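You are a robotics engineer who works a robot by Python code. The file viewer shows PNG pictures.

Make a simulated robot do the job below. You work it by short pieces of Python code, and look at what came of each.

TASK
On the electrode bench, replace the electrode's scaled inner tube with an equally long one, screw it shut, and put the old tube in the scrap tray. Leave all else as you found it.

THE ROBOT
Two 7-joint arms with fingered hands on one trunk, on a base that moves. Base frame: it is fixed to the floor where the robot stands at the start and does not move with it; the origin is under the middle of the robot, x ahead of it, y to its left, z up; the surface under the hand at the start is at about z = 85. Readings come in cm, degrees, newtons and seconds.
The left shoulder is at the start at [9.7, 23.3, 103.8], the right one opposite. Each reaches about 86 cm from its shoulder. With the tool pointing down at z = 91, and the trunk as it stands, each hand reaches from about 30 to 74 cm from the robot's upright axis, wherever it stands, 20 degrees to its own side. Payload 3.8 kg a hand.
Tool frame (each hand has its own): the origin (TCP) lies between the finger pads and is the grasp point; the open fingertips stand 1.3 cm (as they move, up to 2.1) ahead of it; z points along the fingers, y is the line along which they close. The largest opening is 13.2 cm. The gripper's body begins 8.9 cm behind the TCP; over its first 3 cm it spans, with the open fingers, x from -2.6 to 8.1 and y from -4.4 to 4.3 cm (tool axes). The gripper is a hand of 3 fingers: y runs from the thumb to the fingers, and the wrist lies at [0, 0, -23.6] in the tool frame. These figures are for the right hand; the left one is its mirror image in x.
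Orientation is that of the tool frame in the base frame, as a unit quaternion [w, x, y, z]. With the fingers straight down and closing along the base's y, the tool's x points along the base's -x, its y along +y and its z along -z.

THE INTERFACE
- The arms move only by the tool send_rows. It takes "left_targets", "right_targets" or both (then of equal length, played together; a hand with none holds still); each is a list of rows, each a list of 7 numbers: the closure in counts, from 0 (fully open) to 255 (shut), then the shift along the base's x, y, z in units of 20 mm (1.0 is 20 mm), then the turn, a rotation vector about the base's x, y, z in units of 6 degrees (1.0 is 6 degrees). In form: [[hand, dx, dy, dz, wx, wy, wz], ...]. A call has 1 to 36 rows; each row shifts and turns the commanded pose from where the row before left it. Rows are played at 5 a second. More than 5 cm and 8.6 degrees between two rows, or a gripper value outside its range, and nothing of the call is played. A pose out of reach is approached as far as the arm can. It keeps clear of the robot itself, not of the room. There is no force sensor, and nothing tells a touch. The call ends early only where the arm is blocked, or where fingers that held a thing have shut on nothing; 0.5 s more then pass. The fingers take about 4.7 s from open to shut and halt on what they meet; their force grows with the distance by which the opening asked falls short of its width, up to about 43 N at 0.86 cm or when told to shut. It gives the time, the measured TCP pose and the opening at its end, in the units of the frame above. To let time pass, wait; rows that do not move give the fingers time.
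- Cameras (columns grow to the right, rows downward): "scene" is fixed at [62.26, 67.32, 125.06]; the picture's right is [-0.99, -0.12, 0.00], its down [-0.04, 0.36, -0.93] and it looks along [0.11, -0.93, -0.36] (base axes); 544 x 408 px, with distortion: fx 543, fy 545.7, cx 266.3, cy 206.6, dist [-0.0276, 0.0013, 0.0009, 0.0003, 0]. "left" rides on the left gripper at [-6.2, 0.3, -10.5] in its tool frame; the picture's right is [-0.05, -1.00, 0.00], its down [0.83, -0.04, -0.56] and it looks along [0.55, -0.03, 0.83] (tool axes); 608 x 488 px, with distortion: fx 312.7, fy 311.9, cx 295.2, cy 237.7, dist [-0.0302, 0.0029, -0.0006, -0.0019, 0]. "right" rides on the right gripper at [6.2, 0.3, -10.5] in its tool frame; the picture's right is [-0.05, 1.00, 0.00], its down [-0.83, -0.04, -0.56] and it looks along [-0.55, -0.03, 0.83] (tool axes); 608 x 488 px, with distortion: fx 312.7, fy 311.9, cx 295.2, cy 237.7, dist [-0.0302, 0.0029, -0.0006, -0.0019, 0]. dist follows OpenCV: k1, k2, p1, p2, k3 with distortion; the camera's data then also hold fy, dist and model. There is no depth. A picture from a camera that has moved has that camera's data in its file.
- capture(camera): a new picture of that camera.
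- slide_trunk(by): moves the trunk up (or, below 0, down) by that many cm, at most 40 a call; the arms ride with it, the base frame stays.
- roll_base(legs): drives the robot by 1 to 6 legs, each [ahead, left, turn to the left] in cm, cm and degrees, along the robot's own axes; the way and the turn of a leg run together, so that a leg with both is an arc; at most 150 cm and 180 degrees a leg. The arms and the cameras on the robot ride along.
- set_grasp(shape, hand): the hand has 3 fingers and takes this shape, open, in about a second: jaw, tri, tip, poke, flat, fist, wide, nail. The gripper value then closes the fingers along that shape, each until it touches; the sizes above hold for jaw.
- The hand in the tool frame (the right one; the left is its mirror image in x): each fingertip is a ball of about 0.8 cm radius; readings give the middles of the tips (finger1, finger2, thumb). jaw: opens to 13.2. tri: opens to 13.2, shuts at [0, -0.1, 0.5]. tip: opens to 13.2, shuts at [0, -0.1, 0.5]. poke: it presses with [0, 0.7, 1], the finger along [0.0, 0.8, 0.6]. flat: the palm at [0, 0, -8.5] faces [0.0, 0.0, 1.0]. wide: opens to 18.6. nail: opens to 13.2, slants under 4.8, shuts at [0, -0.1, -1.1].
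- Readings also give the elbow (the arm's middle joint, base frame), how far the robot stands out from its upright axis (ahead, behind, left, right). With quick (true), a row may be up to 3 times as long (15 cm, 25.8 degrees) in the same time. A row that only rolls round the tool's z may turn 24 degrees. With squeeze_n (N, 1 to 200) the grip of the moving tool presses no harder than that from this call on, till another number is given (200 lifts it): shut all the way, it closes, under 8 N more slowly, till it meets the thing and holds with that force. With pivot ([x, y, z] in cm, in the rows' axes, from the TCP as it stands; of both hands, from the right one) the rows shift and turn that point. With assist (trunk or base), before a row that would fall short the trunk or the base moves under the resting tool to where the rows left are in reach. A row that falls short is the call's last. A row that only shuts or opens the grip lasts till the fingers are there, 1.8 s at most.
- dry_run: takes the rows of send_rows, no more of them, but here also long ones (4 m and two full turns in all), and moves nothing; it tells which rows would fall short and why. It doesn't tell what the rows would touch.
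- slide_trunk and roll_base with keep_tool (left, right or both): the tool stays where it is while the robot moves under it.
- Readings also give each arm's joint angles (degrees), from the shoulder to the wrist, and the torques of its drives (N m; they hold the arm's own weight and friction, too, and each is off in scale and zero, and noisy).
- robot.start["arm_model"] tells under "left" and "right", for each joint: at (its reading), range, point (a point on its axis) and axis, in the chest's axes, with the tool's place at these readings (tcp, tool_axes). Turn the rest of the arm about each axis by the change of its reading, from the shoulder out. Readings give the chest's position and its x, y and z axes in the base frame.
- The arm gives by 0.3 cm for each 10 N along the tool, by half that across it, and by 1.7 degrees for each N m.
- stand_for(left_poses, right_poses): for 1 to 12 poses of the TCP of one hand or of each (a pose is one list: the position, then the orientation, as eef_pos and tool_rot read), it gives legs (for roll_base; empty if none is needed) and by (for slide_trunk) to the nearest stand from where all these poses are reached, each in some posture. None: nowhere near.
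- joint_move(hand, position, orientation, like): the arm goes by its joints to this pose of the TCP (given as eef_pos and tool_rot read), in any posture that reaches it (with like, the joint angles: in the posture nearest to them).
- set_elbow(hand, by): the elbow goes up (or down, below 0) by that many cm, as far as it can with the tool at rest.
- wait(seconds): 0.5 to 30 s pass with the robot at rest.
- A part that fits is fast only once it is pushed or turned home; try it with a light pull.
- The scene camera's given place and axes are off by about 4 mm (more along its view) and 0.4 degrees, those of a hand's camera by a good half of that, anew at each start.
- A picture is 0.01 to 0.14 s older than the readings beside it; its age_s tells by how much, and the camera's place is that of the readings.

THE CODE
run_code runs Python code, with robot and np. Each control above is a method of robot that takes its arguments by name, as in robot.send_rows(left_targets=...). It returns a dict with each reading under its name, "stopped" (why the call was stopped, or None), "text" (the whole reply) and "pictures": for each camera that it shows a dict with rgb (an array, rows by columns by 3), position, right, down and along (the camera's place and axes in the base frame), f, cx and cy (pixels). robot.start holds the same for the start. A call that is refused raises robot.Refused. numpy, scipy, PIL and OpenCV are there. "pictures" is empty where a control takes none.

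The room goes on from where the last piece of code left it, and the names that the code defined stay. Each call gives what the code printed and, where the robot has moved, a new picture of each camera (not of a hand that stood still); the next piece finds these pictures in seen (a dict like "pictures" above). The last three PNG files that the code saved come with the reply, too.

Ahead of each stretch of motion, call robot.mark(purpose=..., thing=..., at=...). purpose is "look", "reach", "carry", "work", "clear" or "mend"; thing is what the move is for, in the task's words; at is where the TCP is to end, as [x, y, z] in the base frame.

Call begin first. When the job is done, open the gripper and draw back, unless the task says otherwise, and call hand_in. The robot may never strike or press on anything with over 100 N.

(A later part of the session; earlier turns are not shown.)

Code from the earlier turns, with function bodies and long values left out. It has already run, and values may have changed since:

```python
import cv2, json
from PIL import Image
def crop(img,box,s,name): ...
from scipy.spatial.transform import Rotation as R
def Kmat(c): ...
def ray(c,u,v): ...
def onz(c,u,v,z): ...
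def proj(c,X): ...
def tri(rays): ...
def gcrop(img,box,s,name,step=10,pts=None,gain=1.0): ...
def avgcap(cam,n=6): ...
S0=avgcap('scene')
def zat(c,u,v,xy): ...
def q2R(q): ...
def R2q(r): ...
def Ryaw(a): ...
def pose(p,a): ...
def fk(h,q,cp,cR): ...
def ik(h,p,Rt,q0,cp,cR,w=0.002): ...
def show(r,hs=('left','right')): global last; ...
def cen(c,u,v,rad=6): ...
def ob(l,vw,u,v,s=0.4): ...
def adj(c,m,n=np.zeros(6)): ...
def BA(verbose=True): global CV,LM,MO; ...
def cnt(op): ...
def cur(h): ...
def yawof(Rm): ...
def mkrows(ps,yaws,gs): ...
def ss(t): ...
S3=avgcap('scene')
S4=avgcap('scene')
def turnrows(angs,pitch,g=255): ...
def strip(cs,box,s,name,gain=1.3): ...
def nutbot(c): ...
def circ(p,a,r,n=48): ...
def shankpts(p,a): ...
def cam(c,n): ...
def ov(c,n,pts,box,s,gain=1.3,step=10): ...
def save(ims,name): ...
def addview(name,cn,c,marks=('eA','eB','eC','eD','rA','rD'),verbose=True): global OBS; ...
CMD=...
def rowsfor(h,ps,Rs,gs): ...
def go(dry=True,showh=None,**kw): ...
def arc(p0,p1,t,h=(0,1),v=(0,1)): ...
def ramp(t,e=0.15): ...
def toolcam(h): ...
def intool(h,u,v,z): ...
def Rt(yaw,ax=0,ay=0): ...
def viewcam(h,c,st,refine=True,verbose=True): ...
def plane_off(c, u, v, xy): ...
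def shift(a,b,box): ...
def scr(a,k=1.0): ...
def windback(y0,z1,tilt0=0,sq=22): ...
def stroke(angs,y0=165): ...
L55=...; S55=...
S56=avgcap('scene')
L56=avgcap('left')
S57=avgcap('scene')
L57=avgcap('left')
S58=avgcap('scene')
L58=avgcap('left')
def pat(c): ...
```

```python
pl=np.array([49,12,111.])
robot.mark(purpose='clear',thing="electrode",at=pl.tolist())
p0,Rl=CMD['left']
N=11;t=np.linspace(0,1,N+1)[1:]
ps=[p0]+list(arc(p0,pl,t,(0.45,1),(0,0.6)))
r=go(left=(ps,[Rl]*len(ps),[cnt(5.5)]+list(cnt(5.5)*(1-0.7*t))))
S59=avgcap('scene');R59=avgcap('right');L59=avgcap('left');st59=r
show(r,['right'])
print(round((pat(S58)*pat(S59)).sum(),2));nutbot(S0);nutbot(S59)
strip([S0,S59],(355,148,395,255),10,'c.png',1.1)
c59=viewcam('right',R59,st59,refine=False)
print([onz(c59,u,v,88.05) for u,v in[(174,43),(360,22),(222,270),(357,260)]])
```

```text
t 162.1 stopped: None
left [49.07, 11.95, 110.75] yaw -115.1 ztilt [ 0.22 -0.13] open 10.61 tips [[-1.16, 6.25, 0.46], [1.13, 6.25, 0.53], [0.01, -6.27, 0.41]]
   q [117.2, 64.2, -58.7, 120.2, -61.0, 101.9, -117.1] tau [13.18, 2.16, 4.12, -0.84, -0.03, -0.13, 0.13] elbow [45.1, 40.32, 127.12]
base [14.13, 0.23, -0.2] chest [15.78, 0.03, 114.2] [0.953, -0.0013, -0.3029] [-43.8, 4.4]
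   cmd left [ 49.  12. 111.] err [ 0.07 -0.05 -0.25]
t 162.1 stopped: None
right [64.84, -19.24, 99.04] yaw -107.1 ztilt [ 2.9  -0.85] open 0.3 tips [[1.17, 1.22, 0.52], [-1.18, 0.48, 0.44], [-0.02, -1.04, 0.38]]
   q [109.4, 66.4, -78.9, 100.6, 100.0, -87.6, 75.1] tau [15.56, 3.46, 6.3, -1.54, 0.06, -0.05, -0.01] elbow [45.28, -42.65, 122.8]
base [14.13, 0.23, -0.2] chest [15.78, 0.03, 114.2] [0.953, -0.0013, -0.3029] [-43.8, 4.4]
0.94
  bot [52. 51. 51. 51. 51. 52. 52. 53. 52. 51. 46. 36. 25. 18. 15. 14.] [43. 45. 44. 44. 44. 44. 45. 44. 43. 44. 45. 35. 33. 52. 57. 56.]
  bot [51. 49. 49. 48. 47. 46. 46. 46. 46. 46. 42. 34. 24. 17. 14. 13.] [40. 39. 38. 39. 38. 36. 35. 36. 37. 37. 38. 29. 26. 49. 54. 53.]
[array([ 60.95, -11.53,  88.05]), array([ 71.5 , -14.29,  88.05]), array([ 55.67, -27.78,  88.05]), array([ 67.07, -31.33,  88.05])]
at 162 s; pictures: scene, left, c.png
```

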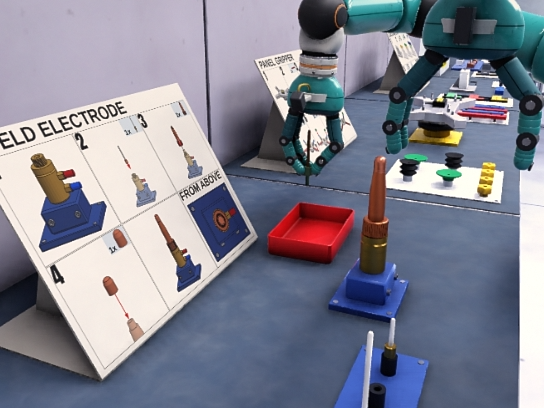

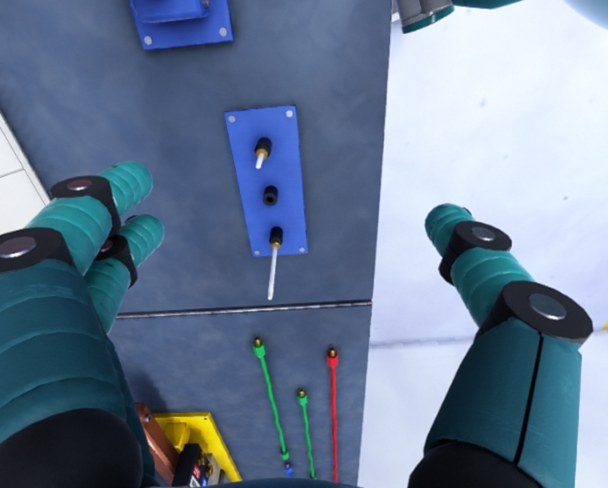

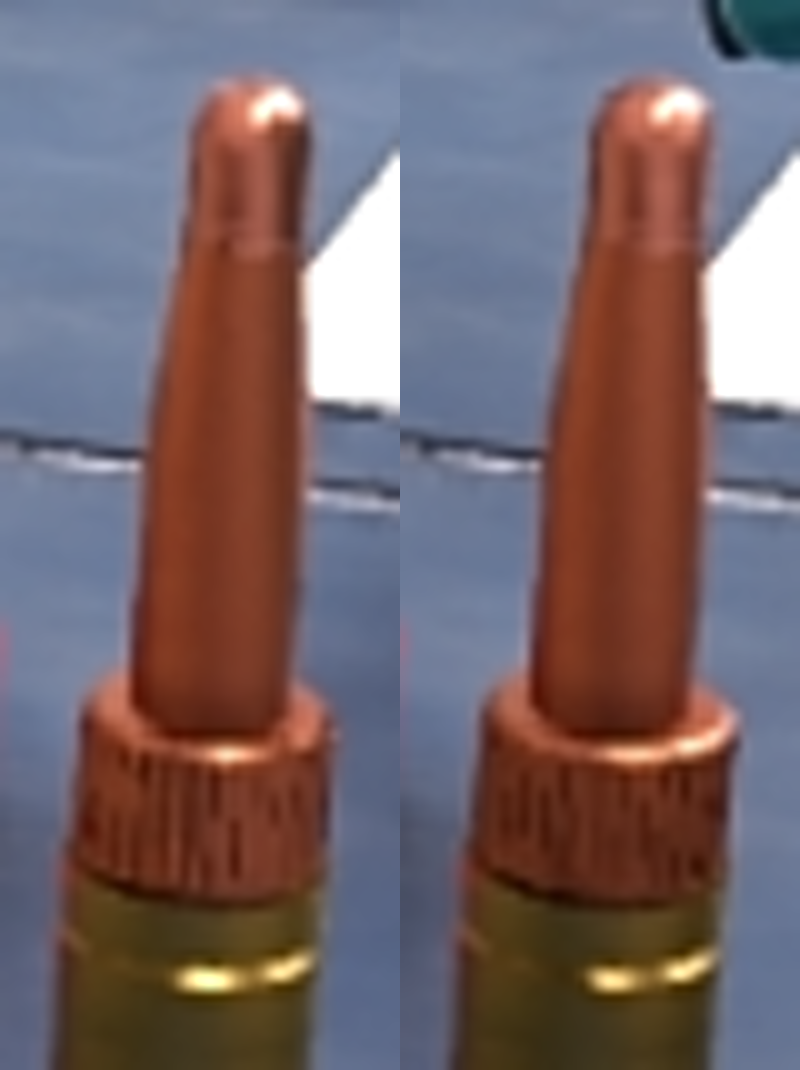

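```python
TRAY=np.array([63.9,-21.3]);u=np.array([0.297,0.955]);w=np.array([0.955,-0.297])
pt=np.r_[TRAY+2.0*u-0.4*w,87.75]
robot.mark(purpose='carry',thing="old tube (into the scrap tray)",at=pt.tolist())
p0,Rr=CMD['right'];N=10;t=np.linspace(0,1,N+1)[1:]
Rs=[R.from_rotvec(np.r_[w,0]*np.radians(40*ramp(a/0.85)))*Rt(-107,3*(1-a)) for a in t]
print(Rs[-1].apply([0,0,1]),Rs[-1].apply([1,0,0]))
r=go(right=(arc(p0,pt,t,(0,0.7)),Rs,[255]*N))
if r:
    S60=avgcap('scene',4);save([ov(S60,'scene',None,(255,140,370,275),7,1.2)],'a.png')
```

```text
[ 0.19  0.61 -0.77] [0.22 0.73 0.64]
t 164.4 stopped: None
right [64.31, -19.35, 87.88] yaw -107.4 ztilt [11.19 35.1 ] open 0.3 tips [[1.17, 1.22, 0.52], [-1.18, 0.48, 0.44], [-0.02, -1.04, 0.38]]
   q [76.3, 81.5, -71.2, 107.0, 114.9, -40.5, 45.0] tau [11.65, 7.76, 6.59, 0.14, 0.31, 0.48, -0.01] elbow [37.16, -51.44, 114.51]
base [14.13, 0.24, -0.2] chest [15.82, 0.04, 114.15] [0.9525, -0.0013, -0.3046] [-43.8, 4.4]
   cmd right [ 64.11 -19.27  87.75] err [ 0.2  -0.08  0.13]
at 164 s; pictures: scene, right, a.png
```

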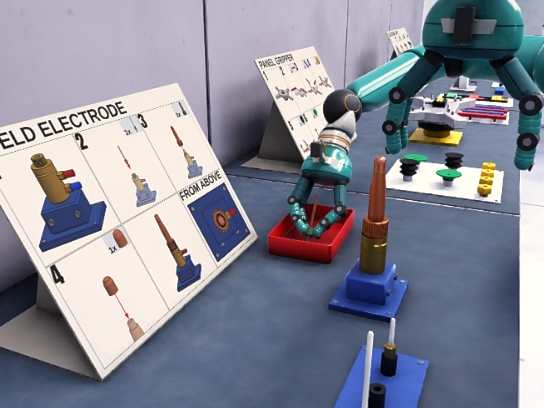

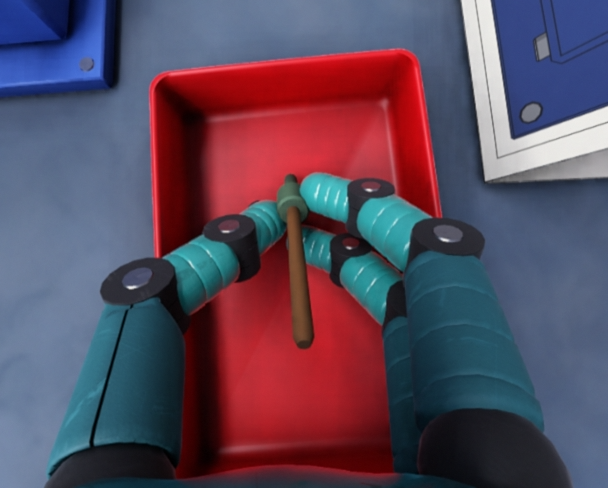

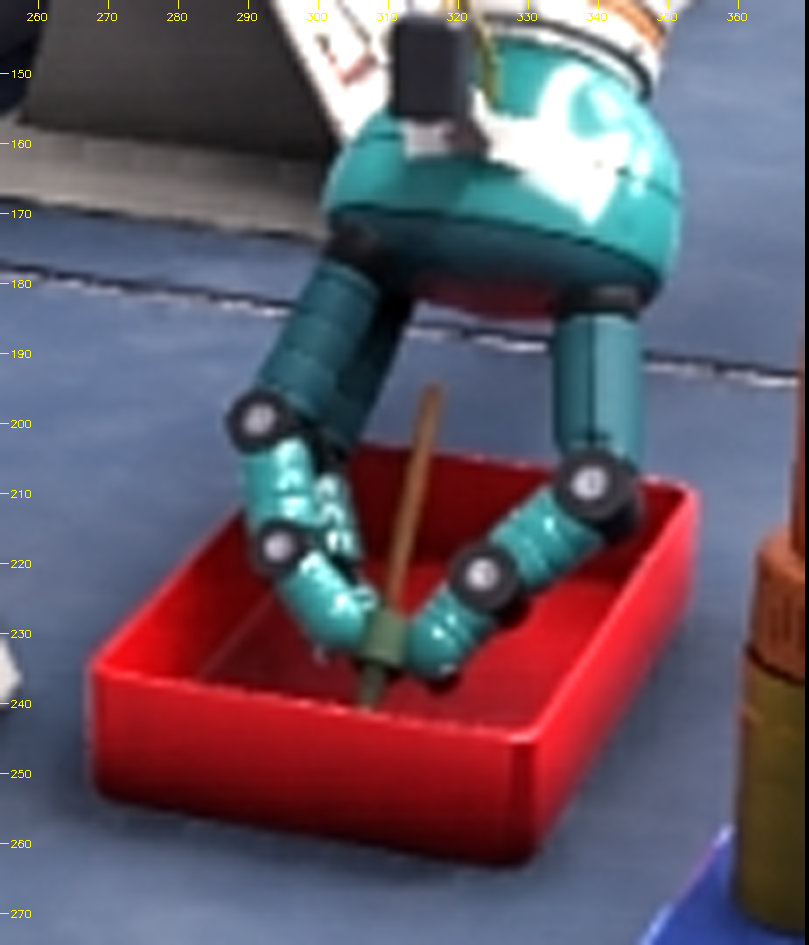

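```python
p0,Rr=CMD['right'];p1=p0+[-0.1,0,-0.35]
r=go(right=([p1,p1,p1],[Rr]*3,[255,cnt(2.1),cnt(2.1)]))
R61=avgcap('right',2);Image.fromarray(R61['rgb']).save('b.png')
pe=np.array([59,-24,103.])
robot.mark(purpose='clear',thing="old tube in the scrap tray",at=pe.tolist())
N=9;t=np.linspace(0,1,N+1)[1:]
Rs=[R.from_rotvec(np.r_[w,0]*np.radians(40-25*ss(a)))*Rt(-107) for a in t]
r=go(right=(arc(p1,pe,t,(0.3,1)),Rs,[cnt(2.1+7*ss((a-0.3)/0.7)) for a in t]),showh=['left','right'])
S62=avgcap('scene');R62=avgcap('right')
save([ov(S0,'scene',None,(255,145,440,408),3.5,1.1,20),ov(S62,'scene',None,(255,145,440,408),3.5,1.1,20)],'a.png')
print(round((pat(S58)*pat(S62)).sum(),2))
```

```text
t 165.8 stopped: None
right [64.22, -19.23, 87.45] yaw -107.3 ztilt [11.05 35.13] open 2.06 tips [[1.17, 1.93, 0.48], [-1.19, 1.82, 0.52], [-0.02, -1.97, 0.33]]
   q [76.0, 81.5, -71.3, 107.1, 114.7, -40.2, 45.0] tau [12.03, 7.23, 6.41, -0.13, 0.37, 0.38, -0.02] elbow [37.11, -51.39, 114.26]
base [14.13, 0.23, -0.2] chest [15.8, 0.03, 114.15] [0.9525, -0.0013, -0.3044] [-43.8, 4.4]
   cmd right [ 64.01 -19.27  87.4 ] err [0.21 0.04 0.05]
t 168.1 stopped: None
left [49.08, 11.97, 110.74] yaw -114.9 ztilt [0.1  0.06] open 10.73 tips [[-1.16, 6.25, 0.46], [1.13, 6.25, 0.53], [0.03, -6.45, 0.42]]
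   q [117.3, 64.2, -58.7, 120.1, -60.9, 102.0, -117.1] tau [13.29, 2.39, 4.24, -0.38, -0.08, -0.21, 0.18] elbow [45.49, 40.62, 126.94]
right [59.0, -23.95, 103.08] yaw -107.3 ztilt [ 4.65 14.  ] open 8.59 tips [[1.18, 5.16, 0.53], [-1.14, 5.27, 0.46], [-0.04, -5.45, 0.42]]
   q [102.5, 88.4, -68.9, 114.1, 112.0, -79.4, 67.2] tau [10.91, 2.96, 5.88, -2.15, 0.23, 0.16, -0.06] elbow [35.93, -50.78, 123.3]
base [14.13, 0.24, -0.2] chest [15.79, 0.03, 114.18] [0.9527, -0.0013, -0.3038] [-43.8, 4.4]
   cmd right [ 59. -24. 103.] err [0.   0.05 0.08]
0.94
at 168 s; pictures: scene, right, b.png, a.png
```

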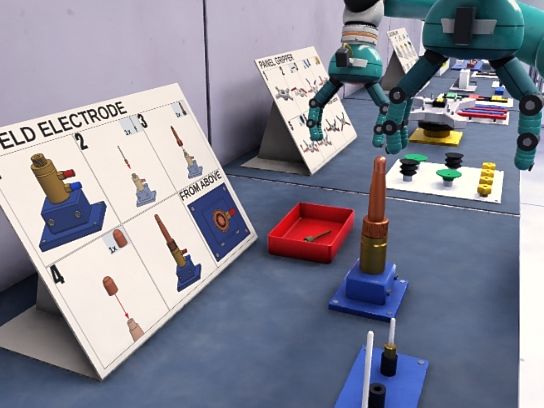

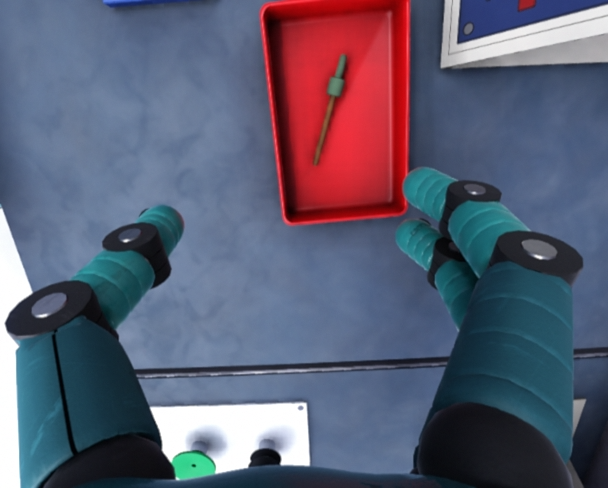

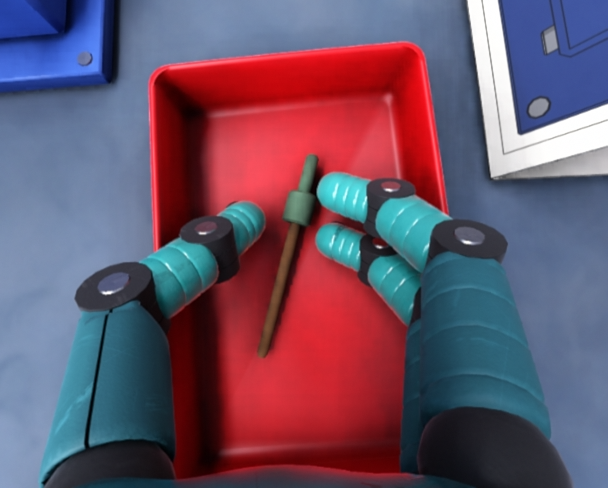

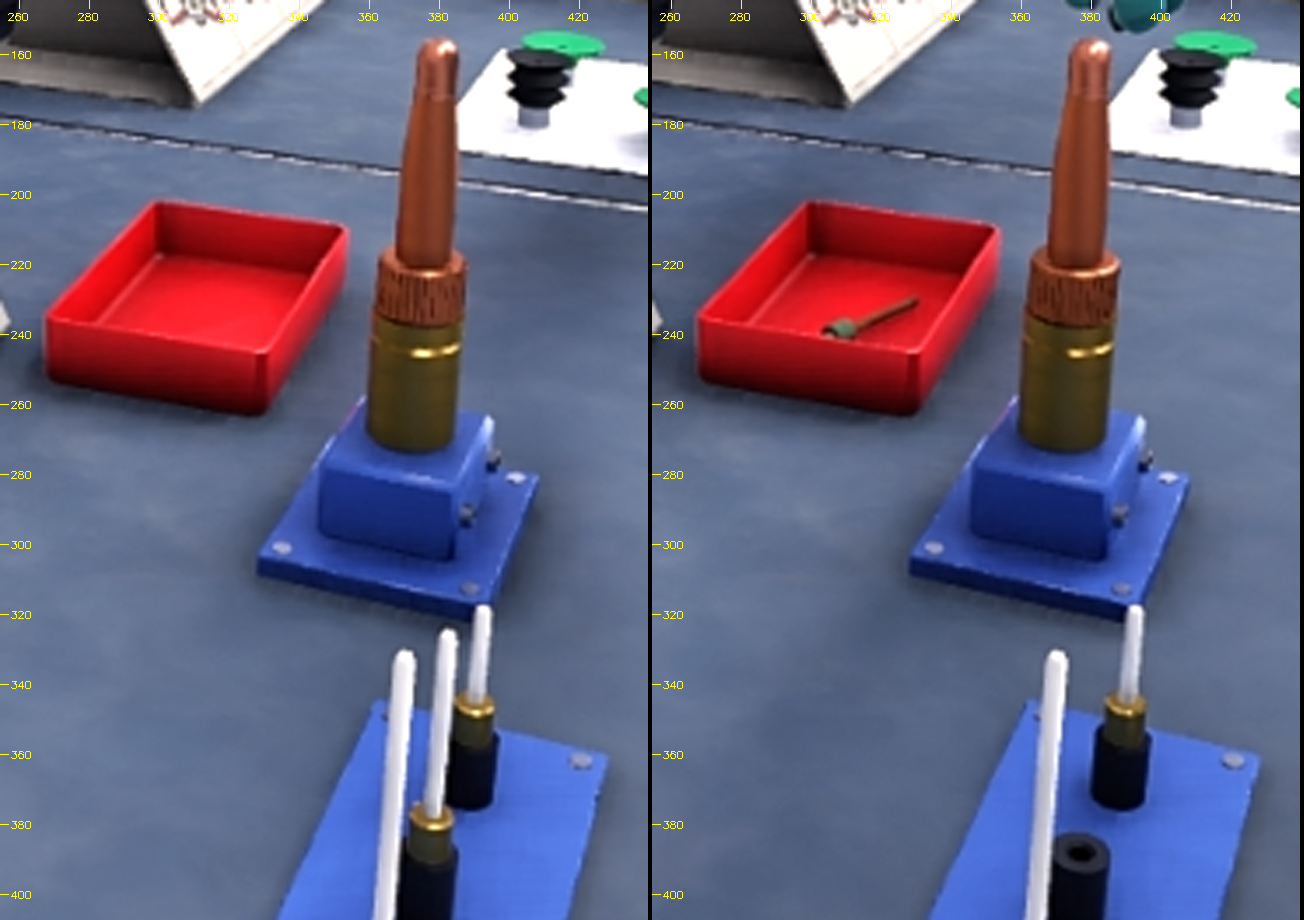

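Request:
hand_in()

```text
Handed in.
```

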